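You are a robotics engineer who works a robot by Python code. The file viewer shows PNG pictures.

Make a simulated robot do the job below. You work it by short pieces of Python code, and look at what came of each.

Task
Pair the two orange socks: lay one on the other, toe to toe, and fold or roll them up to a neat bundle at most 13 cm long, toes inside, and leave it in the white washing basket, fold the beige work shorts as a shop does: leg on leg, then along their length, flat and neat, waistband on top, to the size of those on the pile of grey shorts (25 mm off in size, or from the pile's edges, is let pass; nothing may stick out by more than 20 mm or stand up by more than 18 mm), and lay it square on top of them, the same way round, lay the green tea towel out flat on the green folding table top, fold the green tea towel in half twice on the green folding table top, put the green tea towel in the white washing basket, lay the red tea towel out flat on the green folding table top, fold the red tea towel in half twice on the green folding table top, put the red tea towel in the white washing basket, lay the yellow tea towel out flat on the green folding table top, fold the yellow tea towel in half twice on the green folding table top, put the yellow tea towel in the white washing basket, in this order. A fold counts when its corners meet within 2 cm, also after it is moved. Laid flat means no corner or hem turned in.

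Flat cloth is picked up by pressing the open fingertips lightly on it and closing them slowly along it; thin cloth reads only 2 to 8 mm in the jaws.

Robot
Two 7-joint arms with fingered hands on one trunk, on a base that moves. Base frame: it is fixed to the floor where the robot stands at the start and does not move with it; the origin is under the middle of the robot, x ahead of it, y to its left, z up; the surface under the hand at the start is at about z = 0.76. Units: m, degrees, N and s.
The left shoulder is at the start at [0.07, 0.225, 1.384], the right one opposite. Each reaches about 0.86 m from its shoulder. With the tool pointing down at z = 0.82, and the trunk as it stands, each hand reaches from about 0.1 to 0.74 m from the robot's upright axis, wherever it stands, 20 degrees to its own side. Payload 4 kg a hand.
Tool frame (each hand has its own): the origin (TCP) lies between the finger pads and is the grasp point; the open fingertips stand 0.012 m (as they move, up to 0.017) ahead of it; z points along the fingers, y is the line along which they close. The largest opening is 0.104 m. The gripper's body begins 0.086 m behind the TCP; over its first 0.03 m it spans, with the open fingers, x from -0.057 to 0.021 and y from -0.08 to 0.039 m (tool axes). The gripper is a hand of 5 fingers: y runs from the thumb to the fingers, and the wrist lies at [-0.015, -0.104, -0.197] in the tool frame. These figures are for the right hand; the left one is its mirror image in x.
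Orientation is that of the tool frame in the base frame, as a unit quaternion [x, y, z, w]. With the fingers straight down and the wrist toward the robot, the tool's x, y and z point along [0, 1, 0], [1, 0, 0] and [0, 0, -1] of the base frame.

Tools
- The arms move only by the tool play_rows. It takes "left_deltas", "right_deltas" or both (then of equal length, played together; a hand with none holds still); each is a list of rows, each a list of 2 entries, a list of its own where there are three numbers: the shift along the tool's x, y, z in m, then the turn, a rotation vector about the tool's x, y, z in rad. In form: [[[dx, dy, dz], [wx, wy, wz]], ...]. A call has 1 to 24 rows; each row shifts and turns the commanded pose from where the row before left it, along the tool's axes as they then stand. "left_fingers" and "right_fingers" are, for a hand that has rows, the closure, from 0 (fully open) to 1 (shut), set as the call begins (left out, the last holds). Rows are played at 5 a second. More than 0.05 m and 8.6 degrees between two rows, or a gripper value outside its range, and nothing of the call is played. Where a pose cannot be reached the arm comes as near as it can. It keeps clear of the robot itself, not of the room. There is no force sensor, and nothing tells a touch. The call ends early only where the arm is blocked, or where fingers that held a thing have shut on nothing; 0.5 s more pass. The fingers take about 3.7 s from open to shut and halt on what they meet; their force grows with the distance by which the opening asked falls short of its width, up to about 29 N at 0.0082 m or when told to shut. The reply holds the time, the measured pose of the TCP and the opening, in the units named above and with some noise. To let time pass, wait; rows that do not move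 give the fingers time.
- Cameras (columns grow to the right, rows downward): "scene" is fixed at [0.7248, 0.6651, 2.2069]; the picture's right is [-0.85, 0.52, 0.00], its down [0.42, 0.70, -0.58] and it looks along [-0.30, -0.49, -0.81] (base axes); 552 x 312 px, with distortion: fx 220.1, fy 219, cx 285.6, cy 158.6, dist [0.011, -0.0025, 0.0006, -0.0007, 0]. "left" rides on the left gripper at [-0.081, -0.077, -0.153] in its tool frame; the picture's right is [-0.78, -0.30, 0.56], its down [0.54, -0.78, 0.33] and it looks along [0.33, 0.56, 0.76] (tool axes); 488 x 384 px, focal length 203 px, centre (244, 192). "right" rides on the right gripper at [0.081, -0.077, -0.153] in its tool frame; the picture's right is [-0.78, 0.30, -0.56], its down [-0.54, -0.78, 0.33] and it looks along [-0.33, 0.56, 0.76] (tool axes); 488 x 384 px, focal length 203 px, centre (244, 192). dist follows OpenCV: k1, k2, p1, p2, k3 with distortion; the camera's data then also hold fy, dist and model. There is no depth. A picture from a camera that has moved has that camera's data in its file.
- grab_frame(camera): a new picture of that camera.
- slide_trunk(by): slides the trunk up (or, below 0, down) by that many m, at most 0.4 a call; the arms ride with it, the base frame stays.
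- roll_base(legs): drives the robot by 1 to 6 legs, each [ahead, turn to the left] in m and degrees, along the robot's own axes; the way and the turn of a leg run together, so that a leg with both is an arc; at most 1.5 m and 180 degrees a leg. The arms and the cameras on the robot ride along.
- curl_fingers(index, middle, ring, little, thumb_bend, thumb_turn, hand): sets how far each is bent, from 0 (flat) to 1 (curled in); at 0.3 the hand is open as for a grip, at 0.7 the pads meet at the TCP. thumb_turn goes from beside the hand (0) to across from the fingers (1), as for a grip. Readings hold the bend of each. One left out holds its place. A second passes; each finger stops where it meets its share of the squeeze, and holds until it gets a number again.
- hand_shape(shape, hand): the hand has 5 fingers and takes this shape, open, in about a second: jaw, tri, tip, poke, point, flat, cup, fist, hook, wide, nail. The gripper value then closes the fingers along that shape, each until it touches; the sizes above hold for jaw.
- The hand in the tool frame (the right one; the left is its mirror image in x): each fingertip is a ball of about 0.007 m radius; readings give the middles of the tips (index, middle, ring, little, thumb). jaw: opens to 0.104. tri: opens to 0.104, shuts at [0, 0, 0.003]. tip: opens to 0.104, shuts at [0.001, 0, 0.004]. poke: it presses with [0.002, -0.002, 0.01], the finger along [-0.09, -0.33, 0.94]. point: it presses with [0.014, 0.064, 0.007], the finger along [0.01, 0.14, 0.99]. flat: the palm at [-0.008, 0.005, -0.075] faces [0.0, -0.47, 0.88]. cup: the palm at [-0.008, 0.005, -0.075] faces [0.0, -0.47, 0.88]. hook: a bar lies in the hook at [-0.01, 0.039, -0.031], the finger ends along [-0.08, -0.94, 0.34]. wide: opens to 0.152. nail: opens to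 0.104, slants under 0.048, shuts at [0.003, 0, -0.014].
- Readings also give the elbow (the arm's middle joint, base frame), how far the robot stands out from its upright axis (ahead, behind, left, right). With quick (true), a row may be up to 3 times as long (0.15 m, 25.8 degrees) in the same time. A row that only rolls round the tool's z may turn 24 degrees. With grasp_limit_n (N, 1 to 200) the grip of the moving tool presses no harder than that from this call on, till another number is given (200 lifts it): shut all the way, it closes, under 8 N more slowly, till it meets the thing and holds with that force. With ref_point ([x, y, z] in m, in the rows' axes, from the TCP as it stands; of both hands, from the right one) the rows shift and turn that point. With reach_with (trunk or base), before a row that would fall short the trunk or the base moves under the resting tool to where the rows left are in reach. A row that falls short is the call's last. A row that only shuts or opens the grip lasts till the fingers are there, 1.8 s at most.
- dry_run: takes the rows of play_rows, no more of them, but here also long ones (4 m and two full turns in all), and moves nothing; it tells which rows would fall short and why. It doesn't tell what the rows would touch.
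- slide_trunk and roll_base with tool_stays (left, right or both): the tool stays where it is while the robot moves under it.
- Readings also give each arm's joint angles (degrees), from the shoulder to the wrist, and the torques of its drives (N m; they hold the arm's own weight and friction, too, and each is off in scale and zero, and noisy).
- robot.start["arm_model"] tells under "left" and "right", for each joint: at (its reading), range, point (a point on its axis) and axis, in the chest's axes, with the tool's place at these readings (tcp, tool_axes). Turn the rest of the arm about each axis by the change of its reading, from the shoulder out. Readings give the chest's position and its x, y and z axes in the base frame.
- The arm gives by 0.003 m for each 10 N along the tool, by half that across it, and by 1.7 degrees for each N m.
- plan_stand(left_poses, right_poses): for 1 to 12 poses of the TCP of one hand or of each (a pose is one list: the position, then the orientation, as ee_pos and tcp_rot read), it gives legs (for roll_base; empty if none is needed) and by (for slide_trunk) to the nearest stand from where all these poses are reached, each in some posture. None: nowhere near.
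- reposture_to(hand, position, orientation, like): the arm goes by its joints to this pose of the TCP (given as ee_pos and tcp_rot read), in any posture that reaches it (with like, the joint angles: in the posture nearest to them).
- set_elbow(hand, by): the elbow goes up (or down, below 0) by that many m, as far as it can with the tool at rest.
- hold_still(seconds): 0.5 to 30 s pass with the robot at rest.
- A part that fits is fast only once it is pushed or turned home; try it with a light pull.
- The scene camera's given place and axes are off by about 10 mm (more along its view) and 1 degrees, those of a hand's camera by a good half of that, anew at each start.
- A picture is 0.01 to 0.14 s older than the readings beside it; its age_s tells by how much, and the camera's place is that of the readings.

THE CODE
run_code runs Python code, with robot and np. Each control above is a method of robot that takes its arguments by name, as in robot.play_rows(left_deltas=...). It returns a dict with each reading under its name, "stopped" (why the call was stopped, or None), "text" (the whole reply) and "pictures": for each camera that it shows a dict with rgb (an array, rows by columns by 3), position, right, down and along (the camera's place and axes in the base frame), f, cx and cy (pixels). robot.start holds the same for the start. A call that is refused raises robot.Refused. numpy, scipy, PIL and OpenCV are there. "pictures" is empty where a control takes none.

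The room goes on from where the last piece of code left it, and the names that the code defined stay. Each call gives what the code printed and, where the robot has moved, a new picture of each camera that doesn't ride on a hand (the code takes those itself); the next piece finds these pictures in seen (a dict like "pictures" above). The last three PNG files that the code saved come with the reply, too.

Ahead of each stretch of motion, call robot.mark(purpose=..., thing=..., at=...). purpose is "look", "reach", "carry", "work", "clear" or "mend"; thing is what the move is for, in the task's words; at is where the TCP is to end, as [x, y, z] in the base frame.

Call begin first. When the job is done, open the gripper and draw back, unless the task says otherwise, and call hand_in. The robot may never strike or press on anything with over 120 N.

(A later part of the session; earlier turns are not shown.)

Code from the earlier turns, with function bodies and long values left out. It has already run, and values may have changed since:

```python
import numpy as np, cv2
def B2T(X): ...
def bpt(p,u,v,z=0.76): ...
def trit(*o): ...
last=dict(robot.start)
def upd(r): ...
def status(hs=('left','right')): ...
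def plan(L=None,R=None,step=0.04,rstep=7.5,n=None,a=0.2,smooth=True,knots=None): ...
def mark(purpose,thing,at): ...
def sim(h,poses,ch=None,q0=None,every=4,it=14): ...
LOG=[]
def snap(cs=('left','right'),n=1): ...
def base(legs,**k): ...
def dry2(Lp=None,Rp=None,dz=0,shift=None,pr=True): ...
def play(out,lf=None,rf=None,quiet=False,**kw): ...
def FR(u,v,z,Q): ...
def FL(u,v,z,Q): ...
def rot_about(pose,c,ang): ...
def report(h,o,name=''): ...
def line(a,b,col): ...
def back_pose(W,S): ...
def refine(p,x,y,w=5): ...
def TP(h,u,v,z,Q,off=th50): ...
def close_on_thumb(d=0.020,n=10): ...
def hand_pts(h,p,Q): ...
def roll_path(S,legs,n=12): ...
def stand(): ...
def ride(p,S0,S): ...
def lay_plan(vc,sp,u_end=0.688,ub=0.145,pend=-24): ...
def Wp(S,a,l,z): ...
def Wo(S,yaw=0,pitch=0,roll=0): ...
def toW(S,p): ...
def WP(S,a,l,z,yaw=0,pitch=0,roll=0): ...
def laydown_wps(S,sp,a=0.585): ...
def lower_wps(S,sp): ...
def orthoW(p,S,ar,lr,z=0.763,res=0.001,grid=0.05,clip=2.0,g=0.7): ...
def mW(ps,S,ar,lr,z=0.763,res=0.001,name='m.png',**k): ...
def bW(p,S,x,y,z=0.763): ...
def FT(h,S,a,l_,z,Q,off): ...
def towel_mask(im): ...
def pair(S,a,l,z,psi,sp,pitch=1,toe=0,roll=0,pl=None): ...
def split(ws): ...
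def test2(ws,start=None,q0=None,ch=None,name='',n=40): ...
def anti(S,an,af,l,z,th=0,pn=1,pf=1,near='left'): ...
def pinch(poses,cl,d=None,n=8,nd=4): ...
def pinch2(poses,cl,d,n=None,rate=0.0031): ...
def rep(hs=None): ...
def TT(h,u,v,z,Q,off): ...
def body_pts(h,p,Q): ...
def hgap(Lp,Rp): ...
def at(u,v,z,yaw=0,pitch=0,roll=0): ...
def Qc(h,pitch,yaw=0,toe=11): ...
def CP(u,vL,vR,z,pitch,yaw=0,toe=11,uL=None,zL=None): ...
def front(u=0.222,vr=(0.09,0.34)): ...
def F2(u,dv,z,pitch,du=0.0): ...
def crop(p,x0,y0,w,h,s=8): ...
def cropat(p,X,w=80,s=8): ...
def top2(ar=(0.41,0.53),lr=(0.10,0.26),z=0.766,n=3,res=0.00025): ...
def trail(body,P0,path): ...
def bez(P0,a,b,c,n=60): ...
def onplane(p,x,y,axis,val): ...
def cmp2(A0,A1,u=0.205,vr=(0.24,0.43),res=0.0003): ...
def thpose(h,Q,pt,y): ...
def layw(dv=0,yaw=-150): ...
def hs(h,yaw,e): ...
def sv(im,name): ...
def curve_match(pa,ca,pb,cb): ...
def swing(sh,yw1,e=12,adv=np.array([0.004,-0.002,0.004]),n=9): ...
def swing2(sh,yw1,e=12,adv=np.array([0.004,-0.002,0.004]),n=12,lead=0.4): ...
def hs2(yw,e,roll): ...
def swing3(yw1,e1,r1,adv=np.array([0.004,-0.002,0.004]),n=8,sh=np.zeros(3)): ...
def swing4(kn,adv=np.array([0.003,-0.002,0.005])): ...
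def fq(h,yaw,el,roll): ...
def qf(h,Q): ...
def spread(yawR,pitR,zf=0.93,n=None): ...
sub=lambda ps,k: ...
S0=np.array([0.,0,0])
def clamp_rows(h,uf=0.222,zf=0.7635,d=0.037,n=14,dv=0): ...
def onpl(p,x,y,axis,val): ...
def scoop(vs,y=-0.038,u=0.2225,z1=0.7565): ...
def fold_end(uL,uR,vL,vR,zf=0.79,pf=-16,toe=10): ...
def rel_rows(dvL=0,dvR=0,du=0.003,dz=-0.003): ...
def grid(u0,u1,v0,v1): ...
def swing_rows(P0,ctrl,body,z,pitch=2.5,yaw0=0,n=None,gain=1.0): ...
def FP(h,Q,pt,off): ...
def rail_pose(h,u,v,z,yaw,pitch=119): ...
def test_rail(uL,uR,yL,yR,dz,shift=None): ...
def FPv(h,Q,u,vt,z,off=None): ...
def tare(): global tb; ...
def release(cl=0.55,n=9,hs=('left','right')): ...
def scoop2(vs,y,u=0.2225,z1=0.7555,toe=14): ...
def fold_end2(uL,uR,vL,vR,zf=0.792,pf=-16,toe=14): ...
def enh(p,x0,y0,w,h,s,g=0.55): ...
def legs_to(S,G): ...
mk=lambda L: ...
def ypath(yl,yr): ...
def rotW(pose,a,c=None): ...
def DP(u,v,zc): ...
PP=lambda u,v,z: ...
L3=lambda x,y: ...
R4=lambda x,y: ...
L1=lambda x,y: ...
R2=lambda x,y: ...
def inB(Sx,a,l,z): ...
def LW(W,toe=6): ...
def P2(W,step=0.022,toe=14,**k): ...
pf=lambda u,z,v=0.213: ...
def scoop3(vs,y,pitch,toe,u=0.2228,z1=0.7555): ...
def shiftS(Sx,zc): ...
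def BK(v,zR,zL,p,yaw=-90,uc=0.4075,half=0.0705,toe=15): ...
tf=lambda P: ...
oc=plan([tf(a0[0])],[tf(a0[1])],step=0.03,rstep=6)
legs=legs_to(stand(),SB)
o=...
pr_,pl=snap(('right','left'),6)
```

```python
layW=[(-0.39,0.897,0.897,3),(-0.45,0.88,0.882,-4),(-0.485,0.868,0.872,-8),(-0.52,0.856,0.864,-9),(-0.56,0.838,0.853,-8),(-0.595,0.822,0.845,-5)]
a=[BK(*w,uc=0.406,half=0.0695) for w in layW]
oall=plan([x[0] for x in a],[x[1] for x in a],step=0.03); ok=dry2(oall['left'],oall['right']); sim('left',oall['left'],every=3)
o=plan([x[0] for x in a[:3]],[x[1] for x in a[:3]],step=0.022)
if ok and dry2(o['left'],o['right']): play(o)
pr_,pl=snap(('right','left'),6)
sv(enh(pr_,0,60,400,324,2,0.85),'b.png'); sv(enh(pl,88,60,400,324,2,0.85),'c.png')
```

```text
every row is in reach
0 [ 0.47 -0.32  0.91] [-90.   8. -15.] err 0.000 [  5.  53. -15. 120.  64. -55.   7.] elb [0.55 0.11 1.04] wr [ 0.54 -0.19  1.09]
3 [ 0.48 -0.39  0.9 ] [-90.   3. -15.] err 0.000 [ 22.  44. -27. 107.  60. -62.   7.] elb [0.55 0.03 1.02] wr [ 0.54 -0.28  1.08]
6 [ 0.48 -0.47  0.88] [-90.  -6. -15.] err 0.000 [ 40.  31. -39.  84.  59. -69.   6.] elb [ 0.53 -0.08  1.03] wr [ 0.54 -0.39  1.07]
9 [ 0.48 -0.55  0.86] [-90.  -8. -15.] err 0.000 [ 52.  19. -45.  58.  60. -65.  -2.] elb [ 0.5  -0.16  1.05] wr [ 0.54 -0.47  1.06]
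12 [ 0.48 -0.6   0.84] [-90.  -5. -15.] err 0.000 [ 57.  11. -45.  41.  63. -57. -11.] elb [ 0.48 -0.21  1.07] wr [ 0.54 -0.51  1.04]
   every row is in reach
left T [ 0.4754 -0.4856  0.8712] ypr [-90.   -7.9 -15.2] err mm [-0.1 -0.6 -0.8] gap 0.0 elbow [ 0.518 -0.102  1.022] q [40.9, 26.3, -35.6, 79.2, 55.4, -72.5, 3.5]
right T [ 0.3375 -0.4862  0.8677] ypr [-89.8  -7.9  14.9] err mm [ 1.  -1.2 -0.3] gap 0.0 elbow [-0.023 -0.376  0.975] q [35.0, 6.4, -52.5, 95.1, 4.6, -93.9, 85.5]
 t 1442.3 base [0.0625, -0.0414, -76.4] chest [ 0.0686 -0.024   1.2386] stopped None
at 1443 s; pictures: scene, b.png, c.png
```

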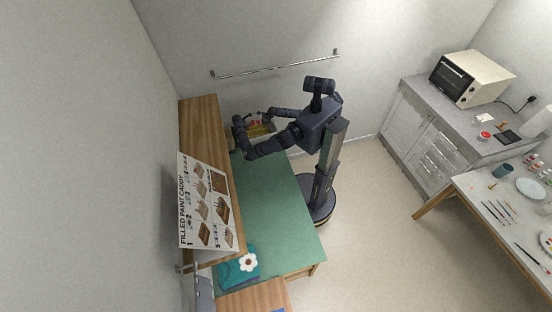

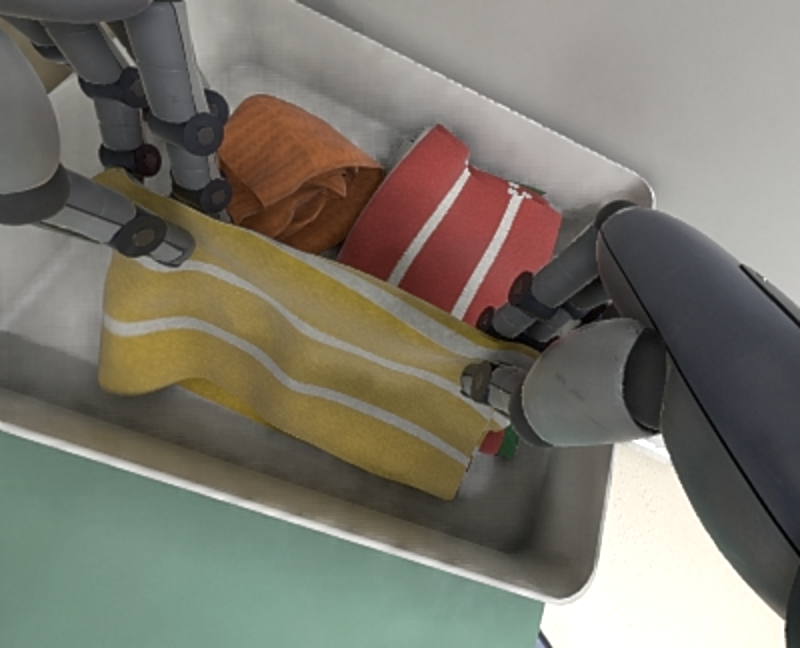

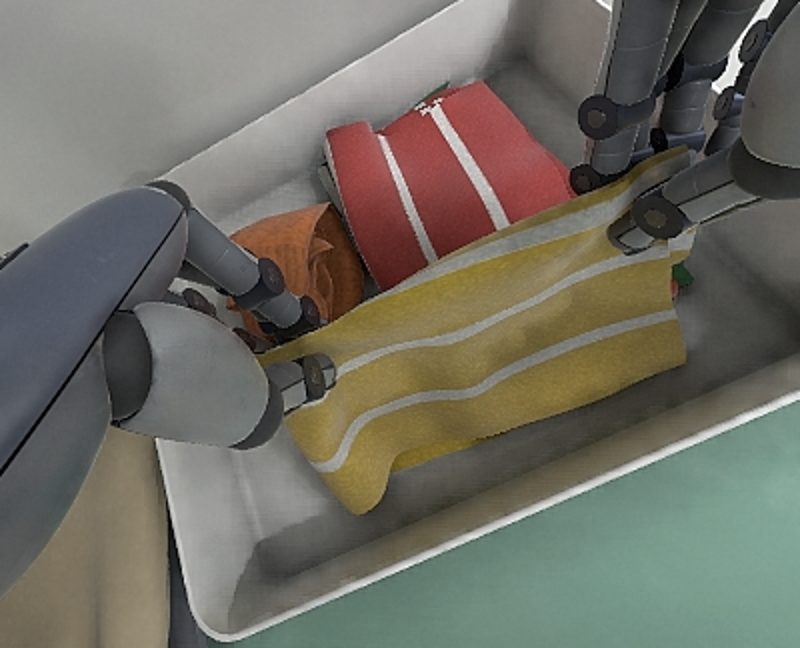

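```python
o=plan([x[0] for x in a[3:]],[x[1] for x in a[3:]],step=0.016)
if dry2(o['left'],o['right']): play(o)
pr_,pl=snap(('right','left'),6)
sv(enh(pr_,0,60,400,324,2,0.85),'b.png'); sv(enh(pl,88,60,400,324,2,0.85),'c.png'); mW([pl,pr_],S0,(0.24,0.58),(-0.67,-0.40),0.788,0.0005)
```

```text
every row is in reach
left T [ 0.4749 -0.596   0.8435] ypr [-90.1  -5.1 -15.2] err mm [-0.6 -1.  -1.5] gap 0.0 elbow [ 0.465 -0.209  1.065] q [55.3, 8.8, -36.8, 40.7, 55.7, -60.1, -12.7]
right T [ 0.3384 -0.5959  0.8224] ypr [-89.9  -5.3  15. ] err mm [ 1.9 -0.9  0.4] gap 0.0 elbow [-0.018 -0.402  0.996] q [40.4, 7.6, -49.6, 74.0, 7.2, -75.0, 79.4]
 t 1445.1 base [0.0625, -0.0414, -76.4] chest [ 0.0685 -0.0241  1.2384] stopped None
at 1445 s; pictures: scene, b.png, c.png, m.png
```

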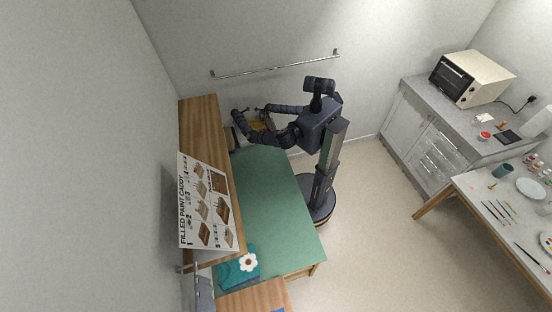

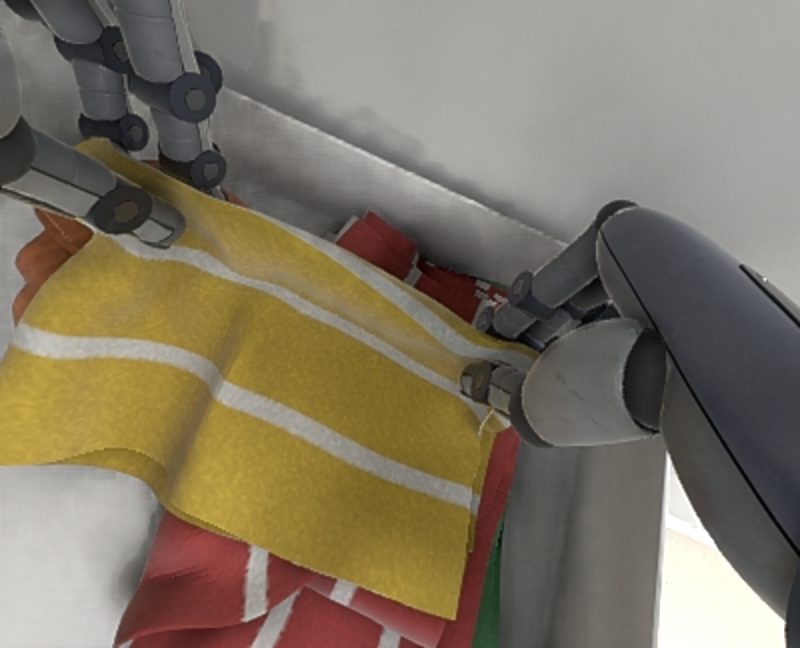

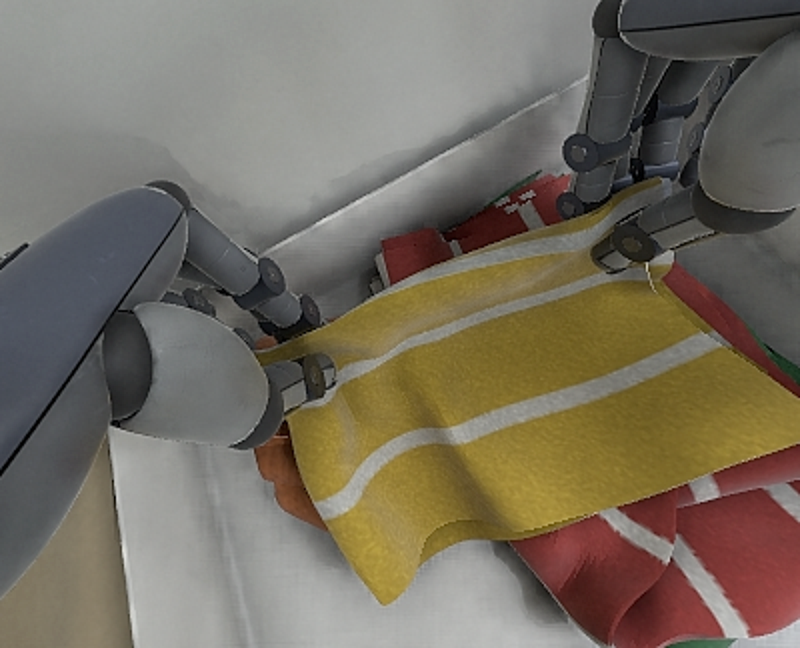

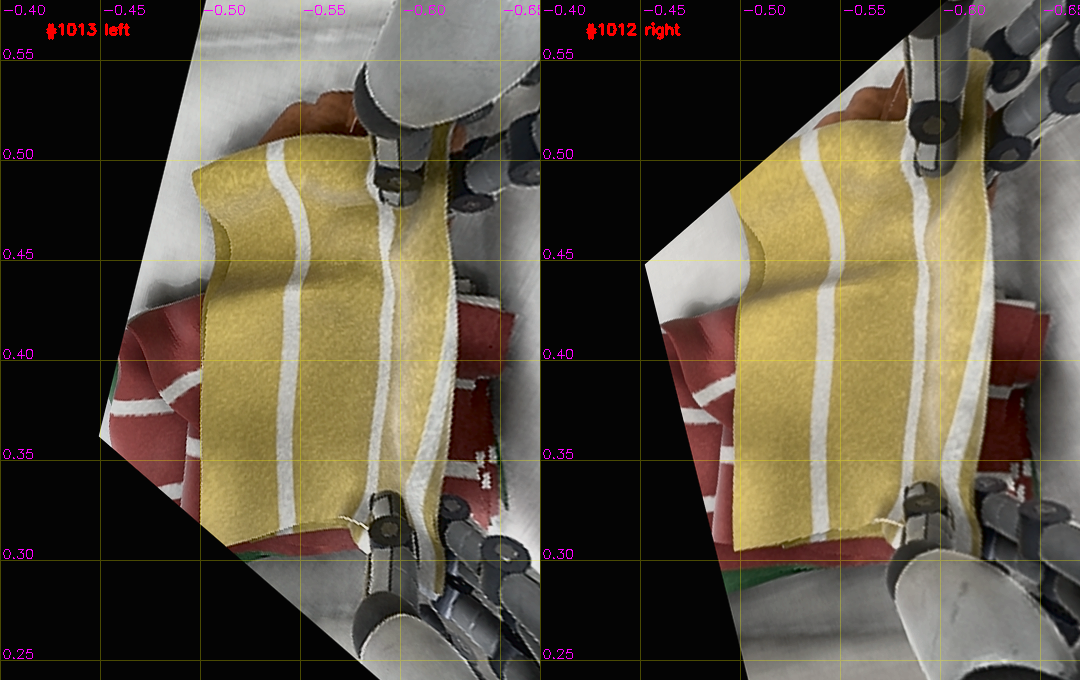

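```python
pr_,pl=snap(('right','left'),10); pM,pN=pr_,pl
sv(crop(pr_,40,290,240,94,5),'b.png'); sv(crop(pl,330,250,158,134,6),'c.png'); sv(crop(pl,260,135,140,70,7),'a.png')
```

```text
at 1445 s; pictures: b.png, c.png, a.png
```

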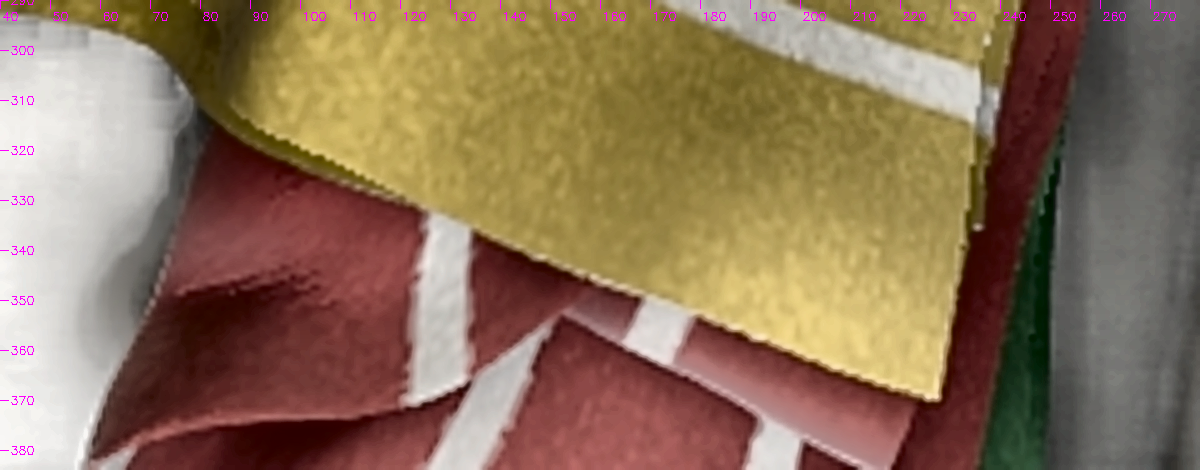

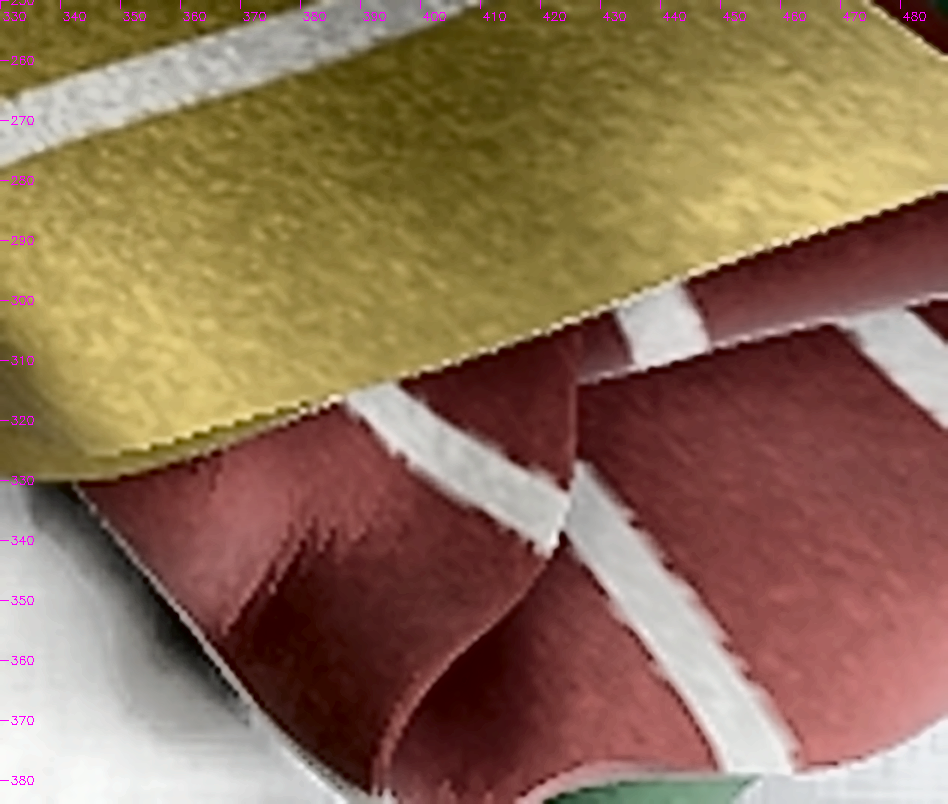

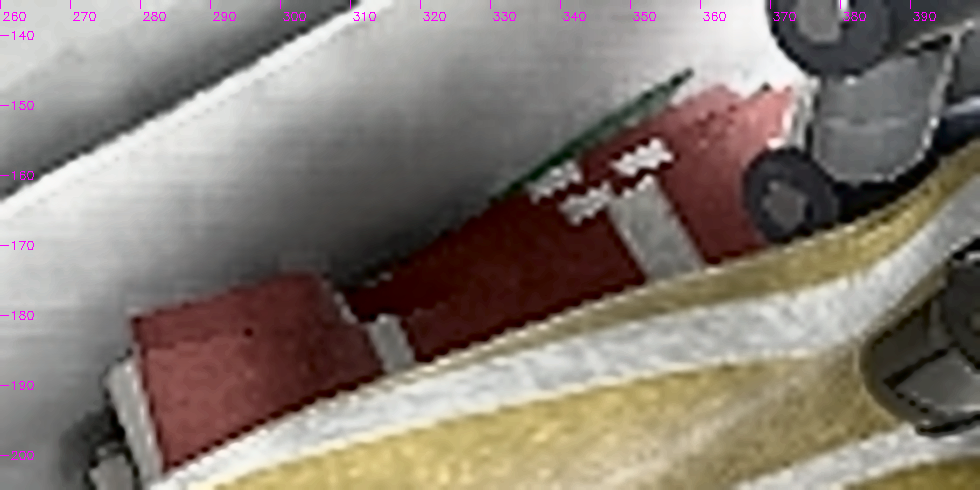

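```python
status()
```

```text
<lambda> (L)
{'left': (array([ 0.4755, -0.595 ,  0.845 ]), array([[ 0.9659,  0.    , -0.2588],
       [ 0.0226, -0.9962,  0.0842],
       [-0.2578, -0.0872, -0.9623]])), 'right': (array([ 0.3365, -0.595 ,  0.822 ]), array([[ 0.9659,  0.    ,  0.2588],
       [-0.0226, -0.9962,  0.0842],
       [ 0.2578, -0.0872, -0.9623]]))} 'dict' object has no attribute '__name__'
left T [ 0.4749 -0.596   0.8435] ypr [-90.1  -5.1 -15.2] err mm [-0.6 -1.  -1.5] gap 0.0 elbow [ 0.465 -0.209  1.065] q [55.3, 8.8, -36.8, 40.7, 55.7, -60.1, -12.7]
right T [ 0.3384 -0.5959  0.8224] ypr [-89.9  -5.3  15. ] err mm [ 1.9 -0.9  0.4] gap 0.0 elbow [-0.018 -0.402  0.996] q [40.4, 7.6, -49.6, 74.0, 7.2, -75.0, 79.4]
 t 1445.1 base [0.0625, -0.0414, -76.4] chest [ 0.0685 -0.0241  1.2384] stopped None
at 1445 s; pictures: none, as the robot has not moved
```

```python
from PIL import Image
pl,pr,ps_=snap(('left','right','scene'),n=4)
import cv2
sv(cv2.resize(pl['rgb'],None,fx=2.5,fy=2.5,interpolation=cv2.INTER_CUBIC),'l.png')
sv(cv2.resize(pr['rgb'],None,fx=2.5,fy=2.5,interpolation=cv2.INTER_CUBIC),'r.png')
sv(cv2.resize(ps_['rgb'],None,fx=2.5,fy=2.5,interpolation=cv2.INTER_CUBIC),'s.png')
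```

```text
at 1445 s; pictures: l.png, r.png, s.png
```

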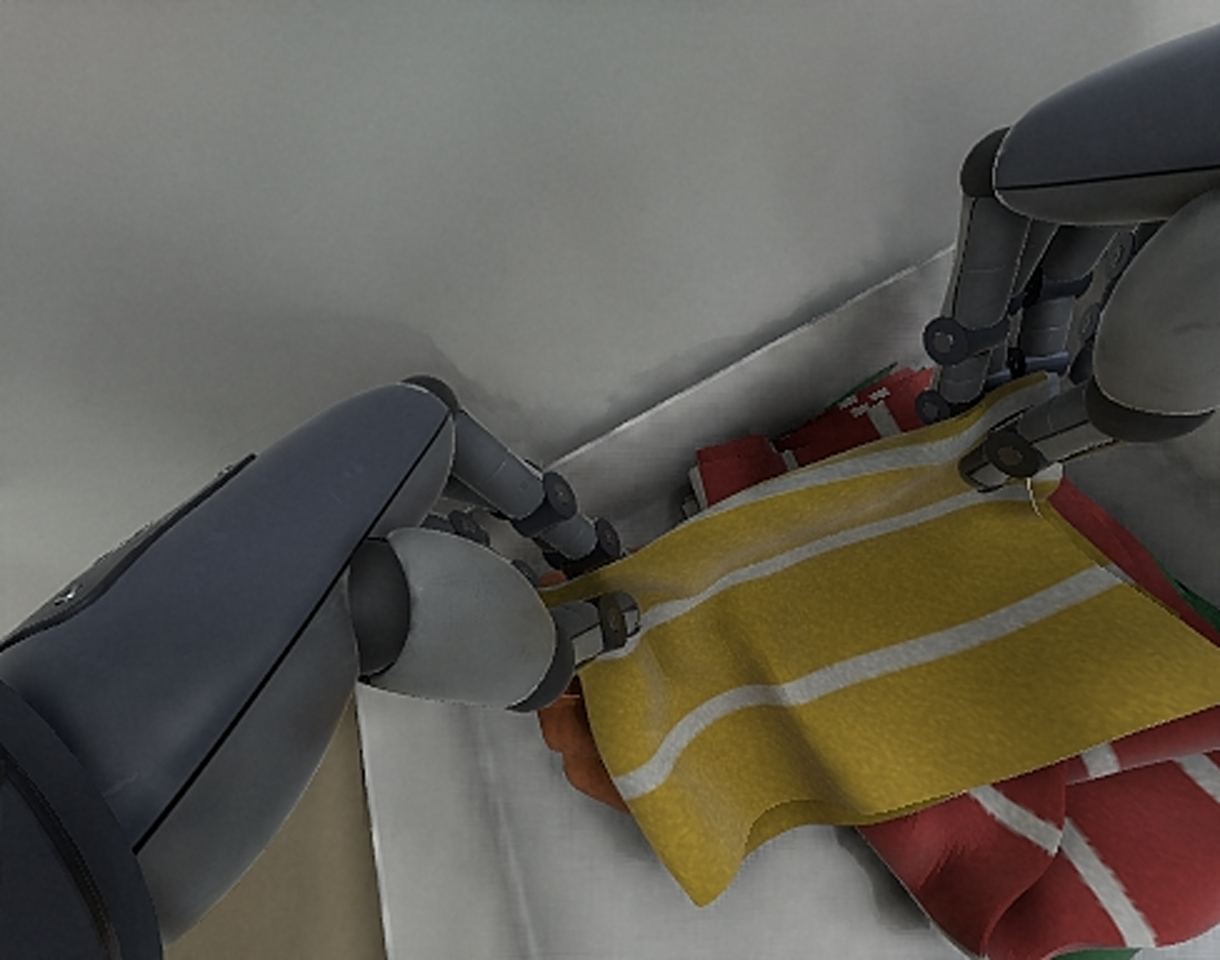

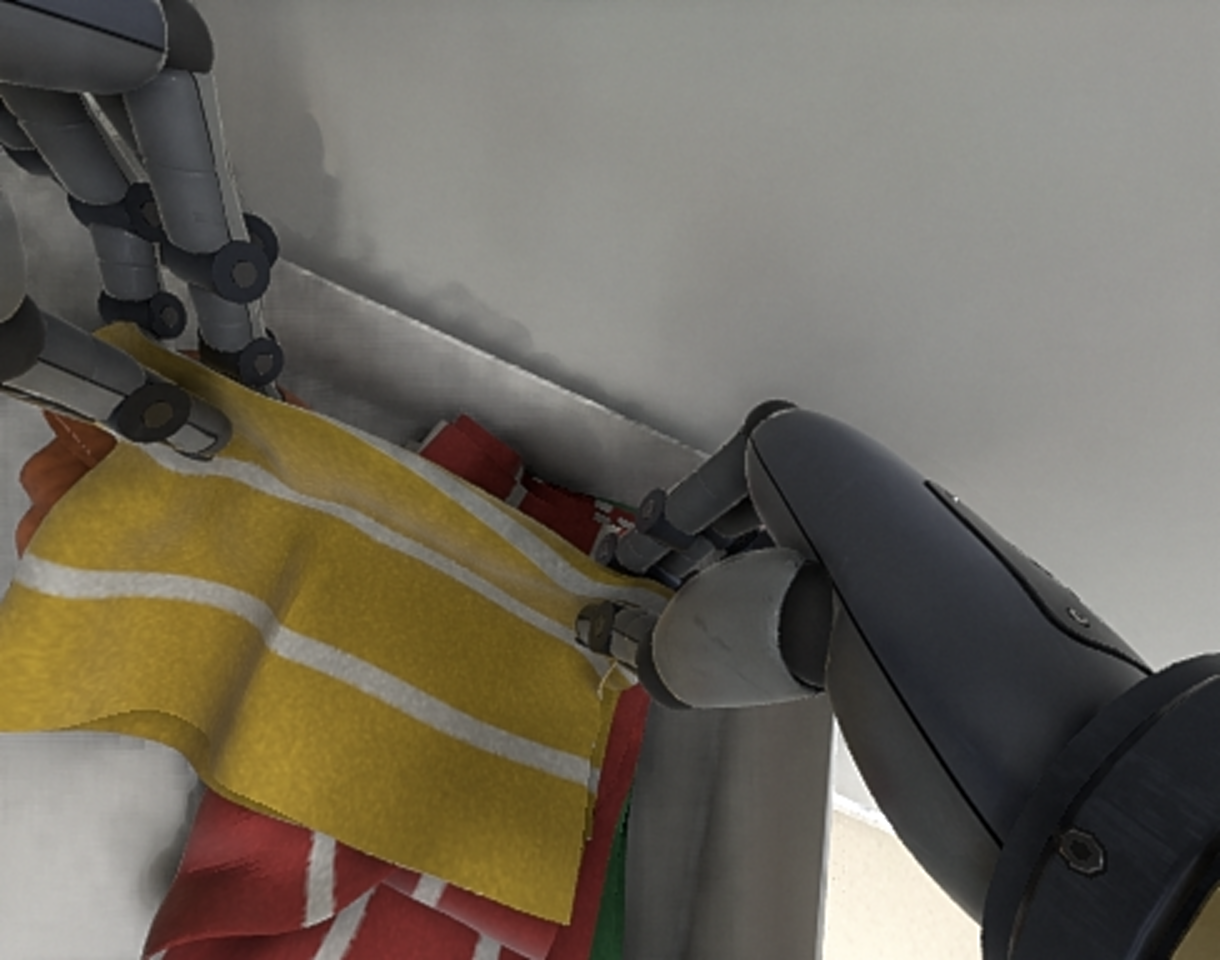

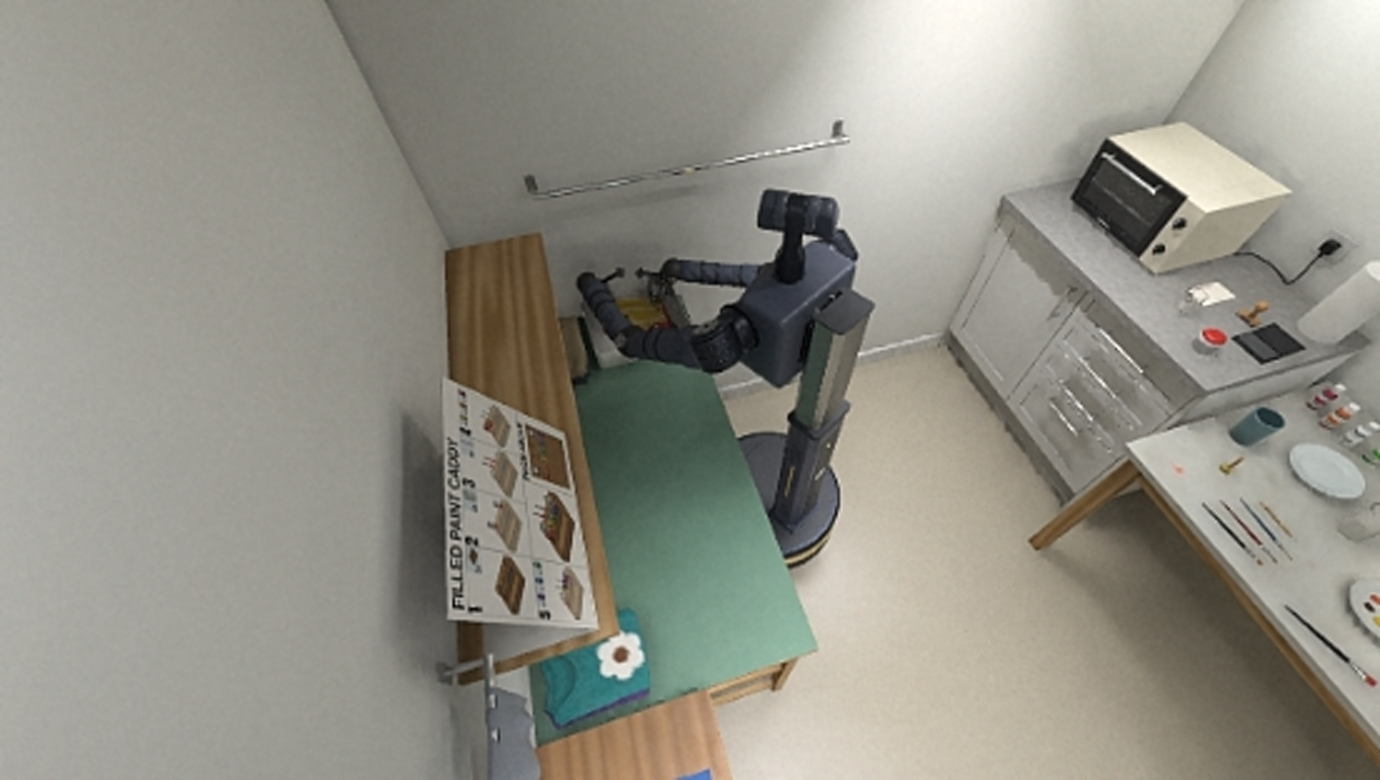

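```python
pr,=snap(('right',),n=10); pl,=snap(('left',),n=10)
sv(crop(pr,180,250,90,134,s=8),'a.png')
sv(crop(pr,50,290,200,94,s=6),'b.png')
sv(crop(pl,330,200,158,184,s=6),'c.png')
print(pr['id'],pl['id'])
```

```text
1019 1020
at 1445 s; pictures: a.png, b.png, c.png
```

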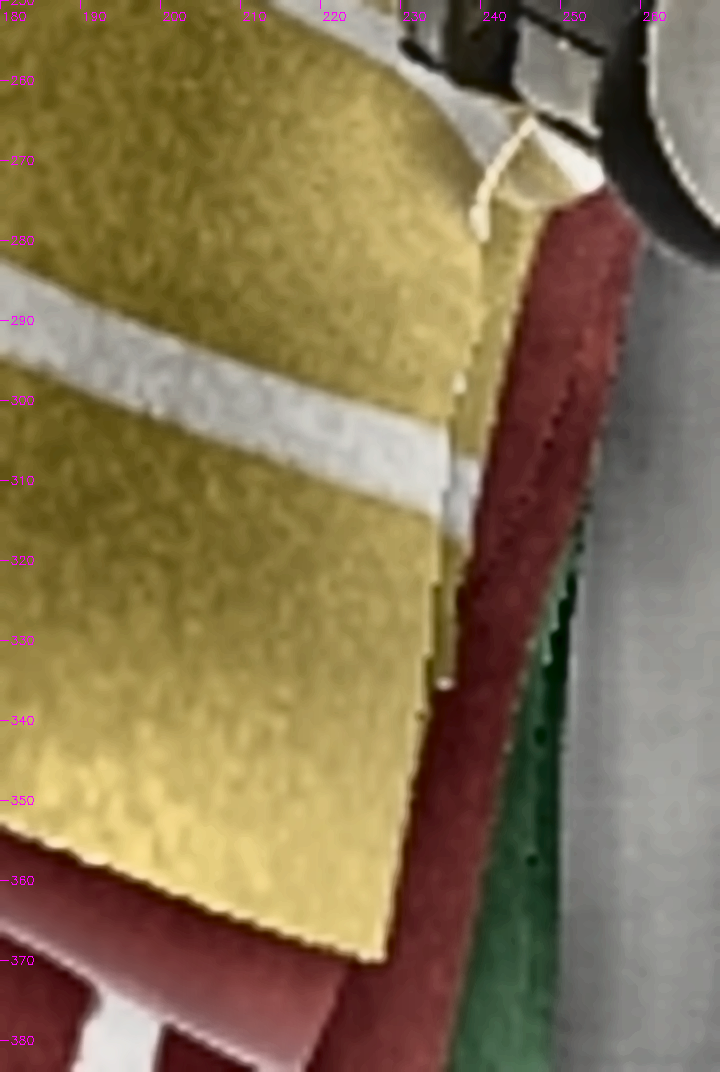

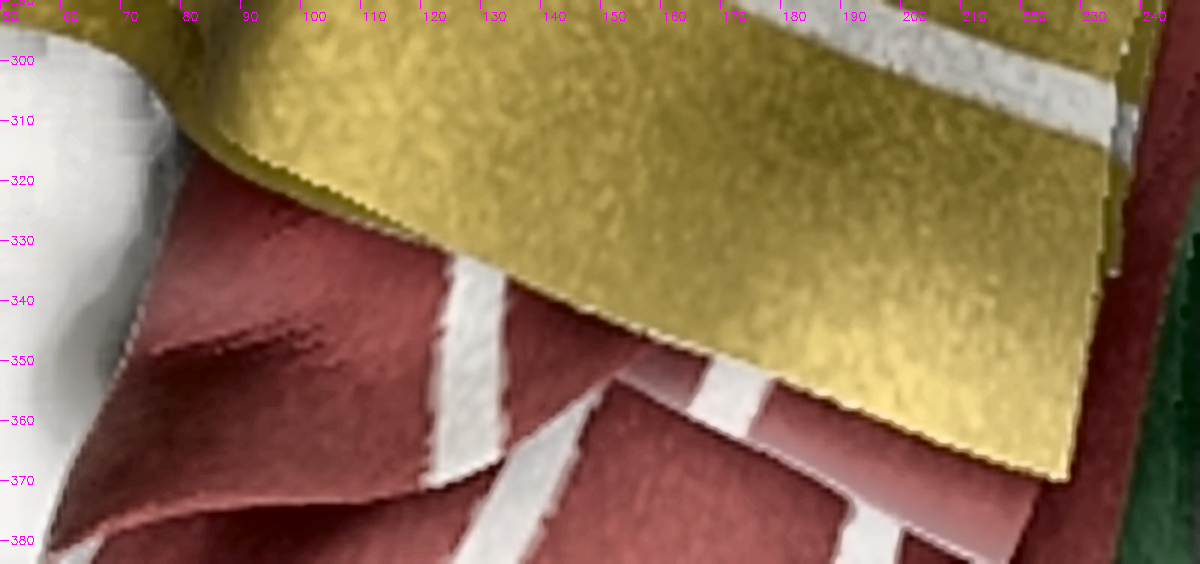

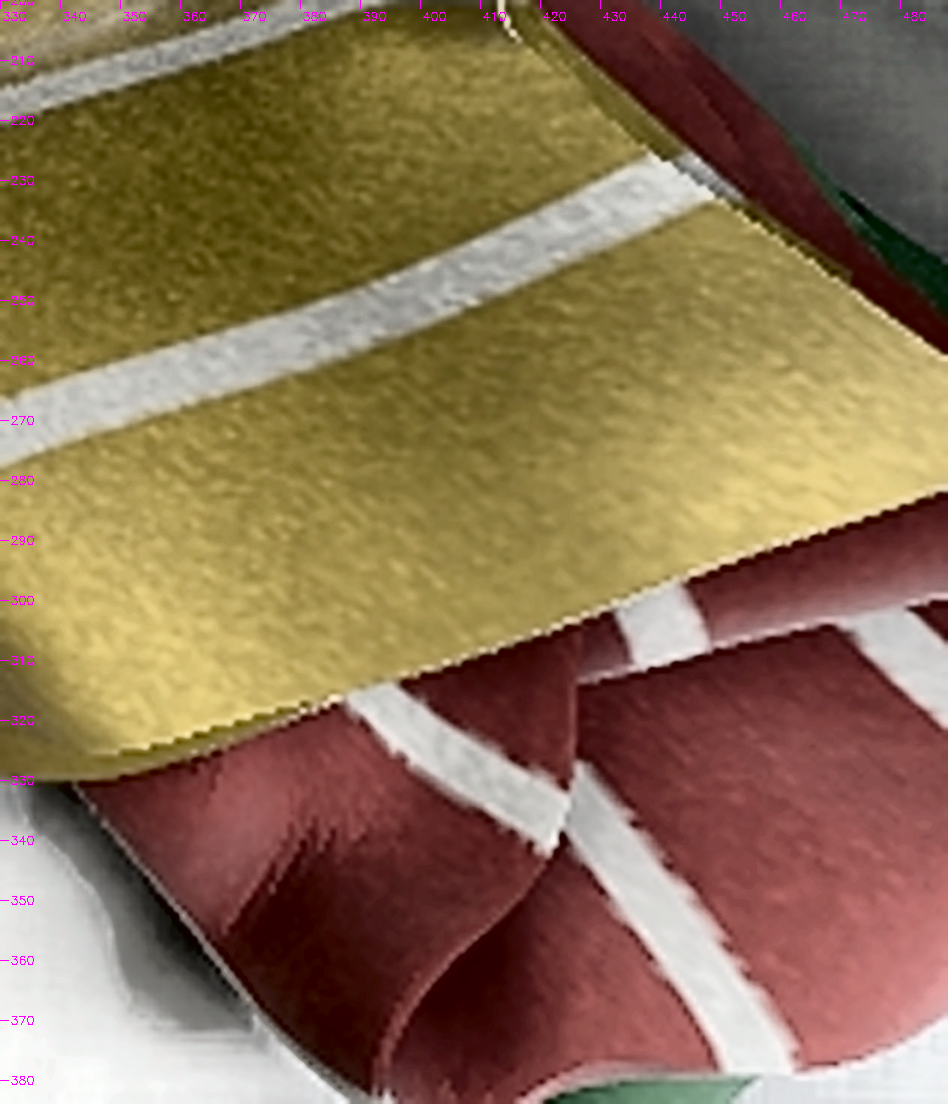

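```python
def T2(a,b,pl_=None,pr_=None):
    X,e=trit((pl_ or pl,*a),(pr_ or pr,*b)); return X.round(4),np.round(e,4)
for name,a,b in [('tip2',(472,246),(235.5,335.5)),('stripe L4 far',(439,226),(236,303)),('stripe L4 near',(449,233),(235,314)),('stripe low far',(446,225.5),(240,307.5)),('red stripe1 end',(433,301),(169,349)),('red tube stripe',(436,311.5),(165,358.5)),('red roll stripe end',(422,342),(121,371))]:
    try: print(name,T2(a,b))
    except Exception as e: print(name,e)
for z in (0.785,0.79,0.80,0.81): print(z,bpt(pr,228,370,z).round(4))
```

```text
tip2 (array([ 0.3045, -0.5225,  0.7807]), array([0.0018, 0.0018]))
stripe L4 far (array([ 0.3125, -0.5467,  0.7777]), array([0.001, 0.001]))
stripe L4 near (array([ 0.3104, -0.538 ,  0.7785]), array([0.0015, 0.0015]))
stripe low far (array([ 0.3067, -0.5447,  0.7761]), array([0.0013, 0.0013]))
red stripe1 end (array([ 0.3563, -0.4968,  0.7794]), array([0.0017, 0.0017]))
red tube stripe (array([ 0.3549, -0.4872,  0.7664]), array([0.0016, 0.0016]))
red roll stripe end (array([ 0.3834, -0.4777,  0.7886]), array([0.0018, 0.0018]))
0.785 [ 0.3034 -0.4964  0.785 ]
0.79 [ 0.3052 -0.4974  0.79  ]
0.8 [ 0.3087 -0.4994  0.8   ]
0.81 [ 0.3123 -0.5015  0.81  ]
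at 1445 s; pictures: none, as the robot has not moved
```

```python
def pair(i,j,s=1.6): return cv2.resize(np.hstack([enh(LOG[j],0,0,488,384,1,0.7),enh(LOG[i],0,0,488,384,1,0.7)]),None,fx=s,fy=s,interpolation=cv2.INTER_CUBIC)
sv(pair(1002,1003),'a.png'); sv(pair(1008,1009),'b.png'); sv(pair(1010,1011),'c.png')
```

```text
at 1445 s; pictures: a.png, b.png, c.png
```

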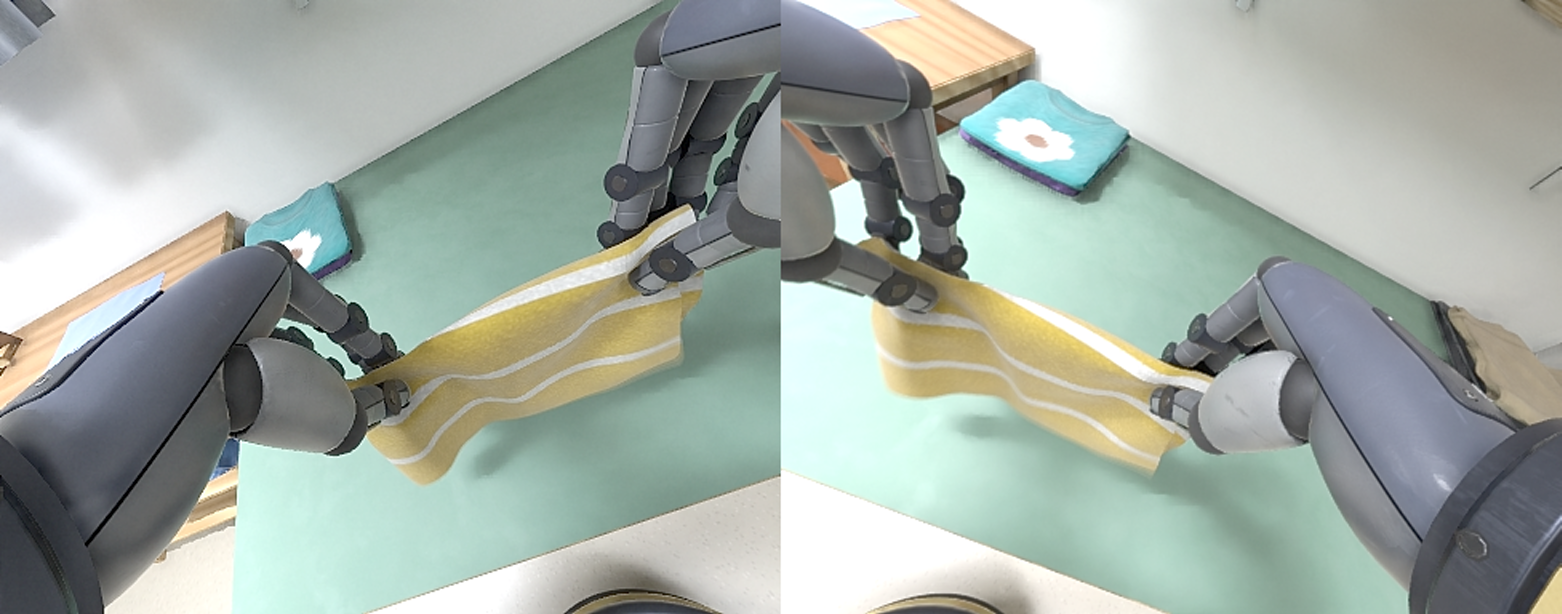

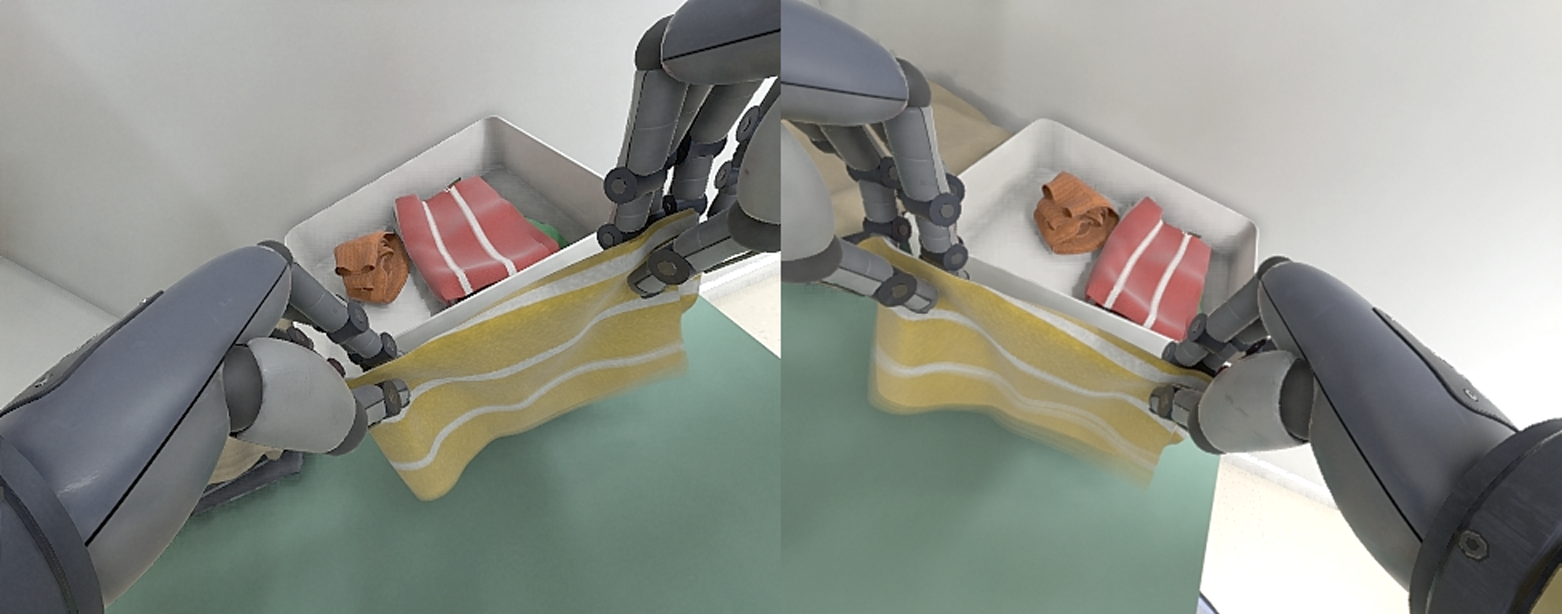

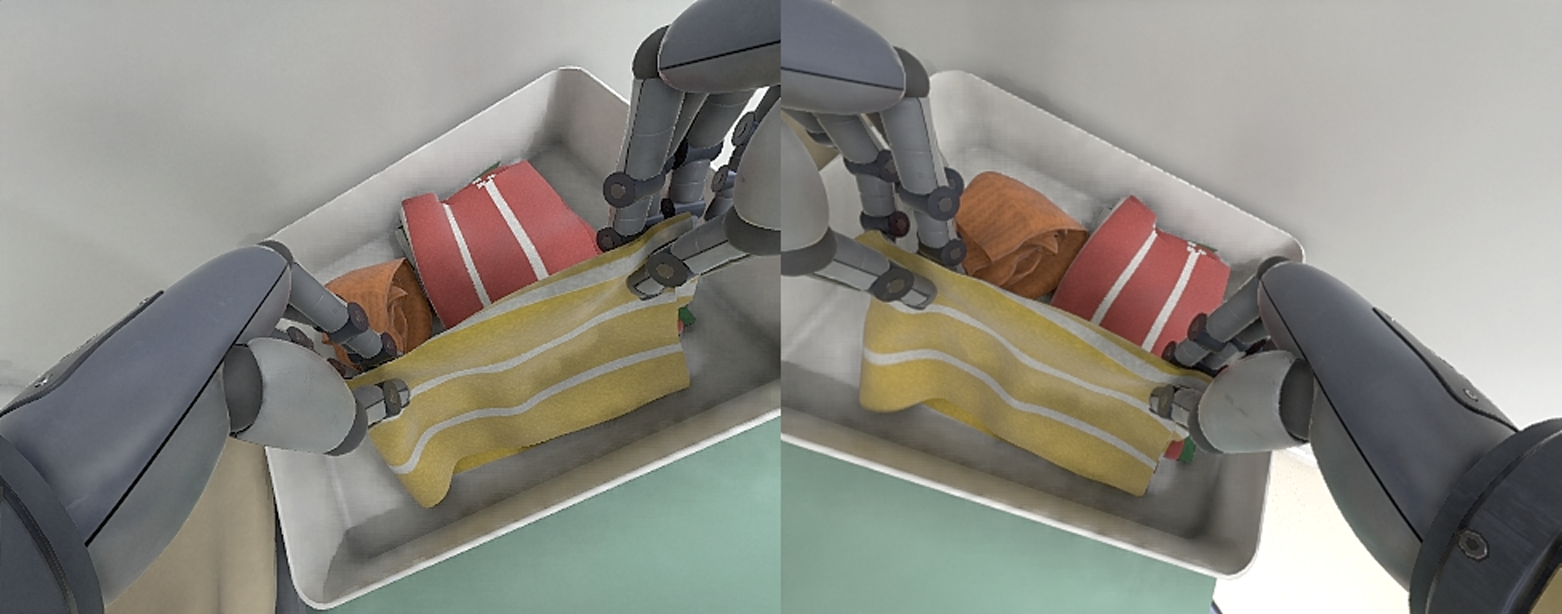

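```python
wp=[BK(-0.580,0.860,0.874,-5,uc=0.406,half=0.0695),BK(-0.548,0.892,0.898,-3,uc=0.406,half=0.0695),BK(-0.535,0.932,0.932,0,uc=0.406,half=0.0695)]
o=plan([w[0] for w in wp],[w[1] for w in wp],step=0.012)
print(len(o['left']))
if dry2(o['left'],o['right']):
    mark('mend','yellow tea towel',wp[-1][1][0])
    play(o)
    pl,pr=snap(('left','right'),n=4)
    sv(cv2.resize(enh(pl,0,0,488,384,1,0.7),None,fx=2.5,fy=2.5,interpolation=cv2.INTER_CUBIC),'l.png')
    sv(cv2.resize(enh(pr,0,0,488,384,1,0.7),None,fx=2.5,fy=2.5,interpolation=cv2.INTER_CUBIC),'r.png')
```

```text
15
   every row is in reach
left T [ 0.4753 -0.5363  0.9312] ypr [-89.8   0.1 -15. ] err mm [-0.2 -1.3 -0.8] gap 0.0 elbow [ 0.514 -0.132  1.037] q [46.3, 22.8, -33.2, 77.3, 54.9, -70.8, 2.5]
right T [ 0.3376 -0.5361  0.9314] ypr [-90.   -0.3  14.9] err mm [ 1.1 -1.1 -0.6] gap 0.0 elbow [-0.015 -0.409  1.004] q [42.5, 7.9, -51.9, 96.3, 4.2, -96.7, 82.8]
 t 1448.9 base [0.0625, -0.0414, -76.4] chest [ 0.0687 -0.0242  1.238 ] stopped None
at 1449 s; pictures: scene, l.png, r.png
```

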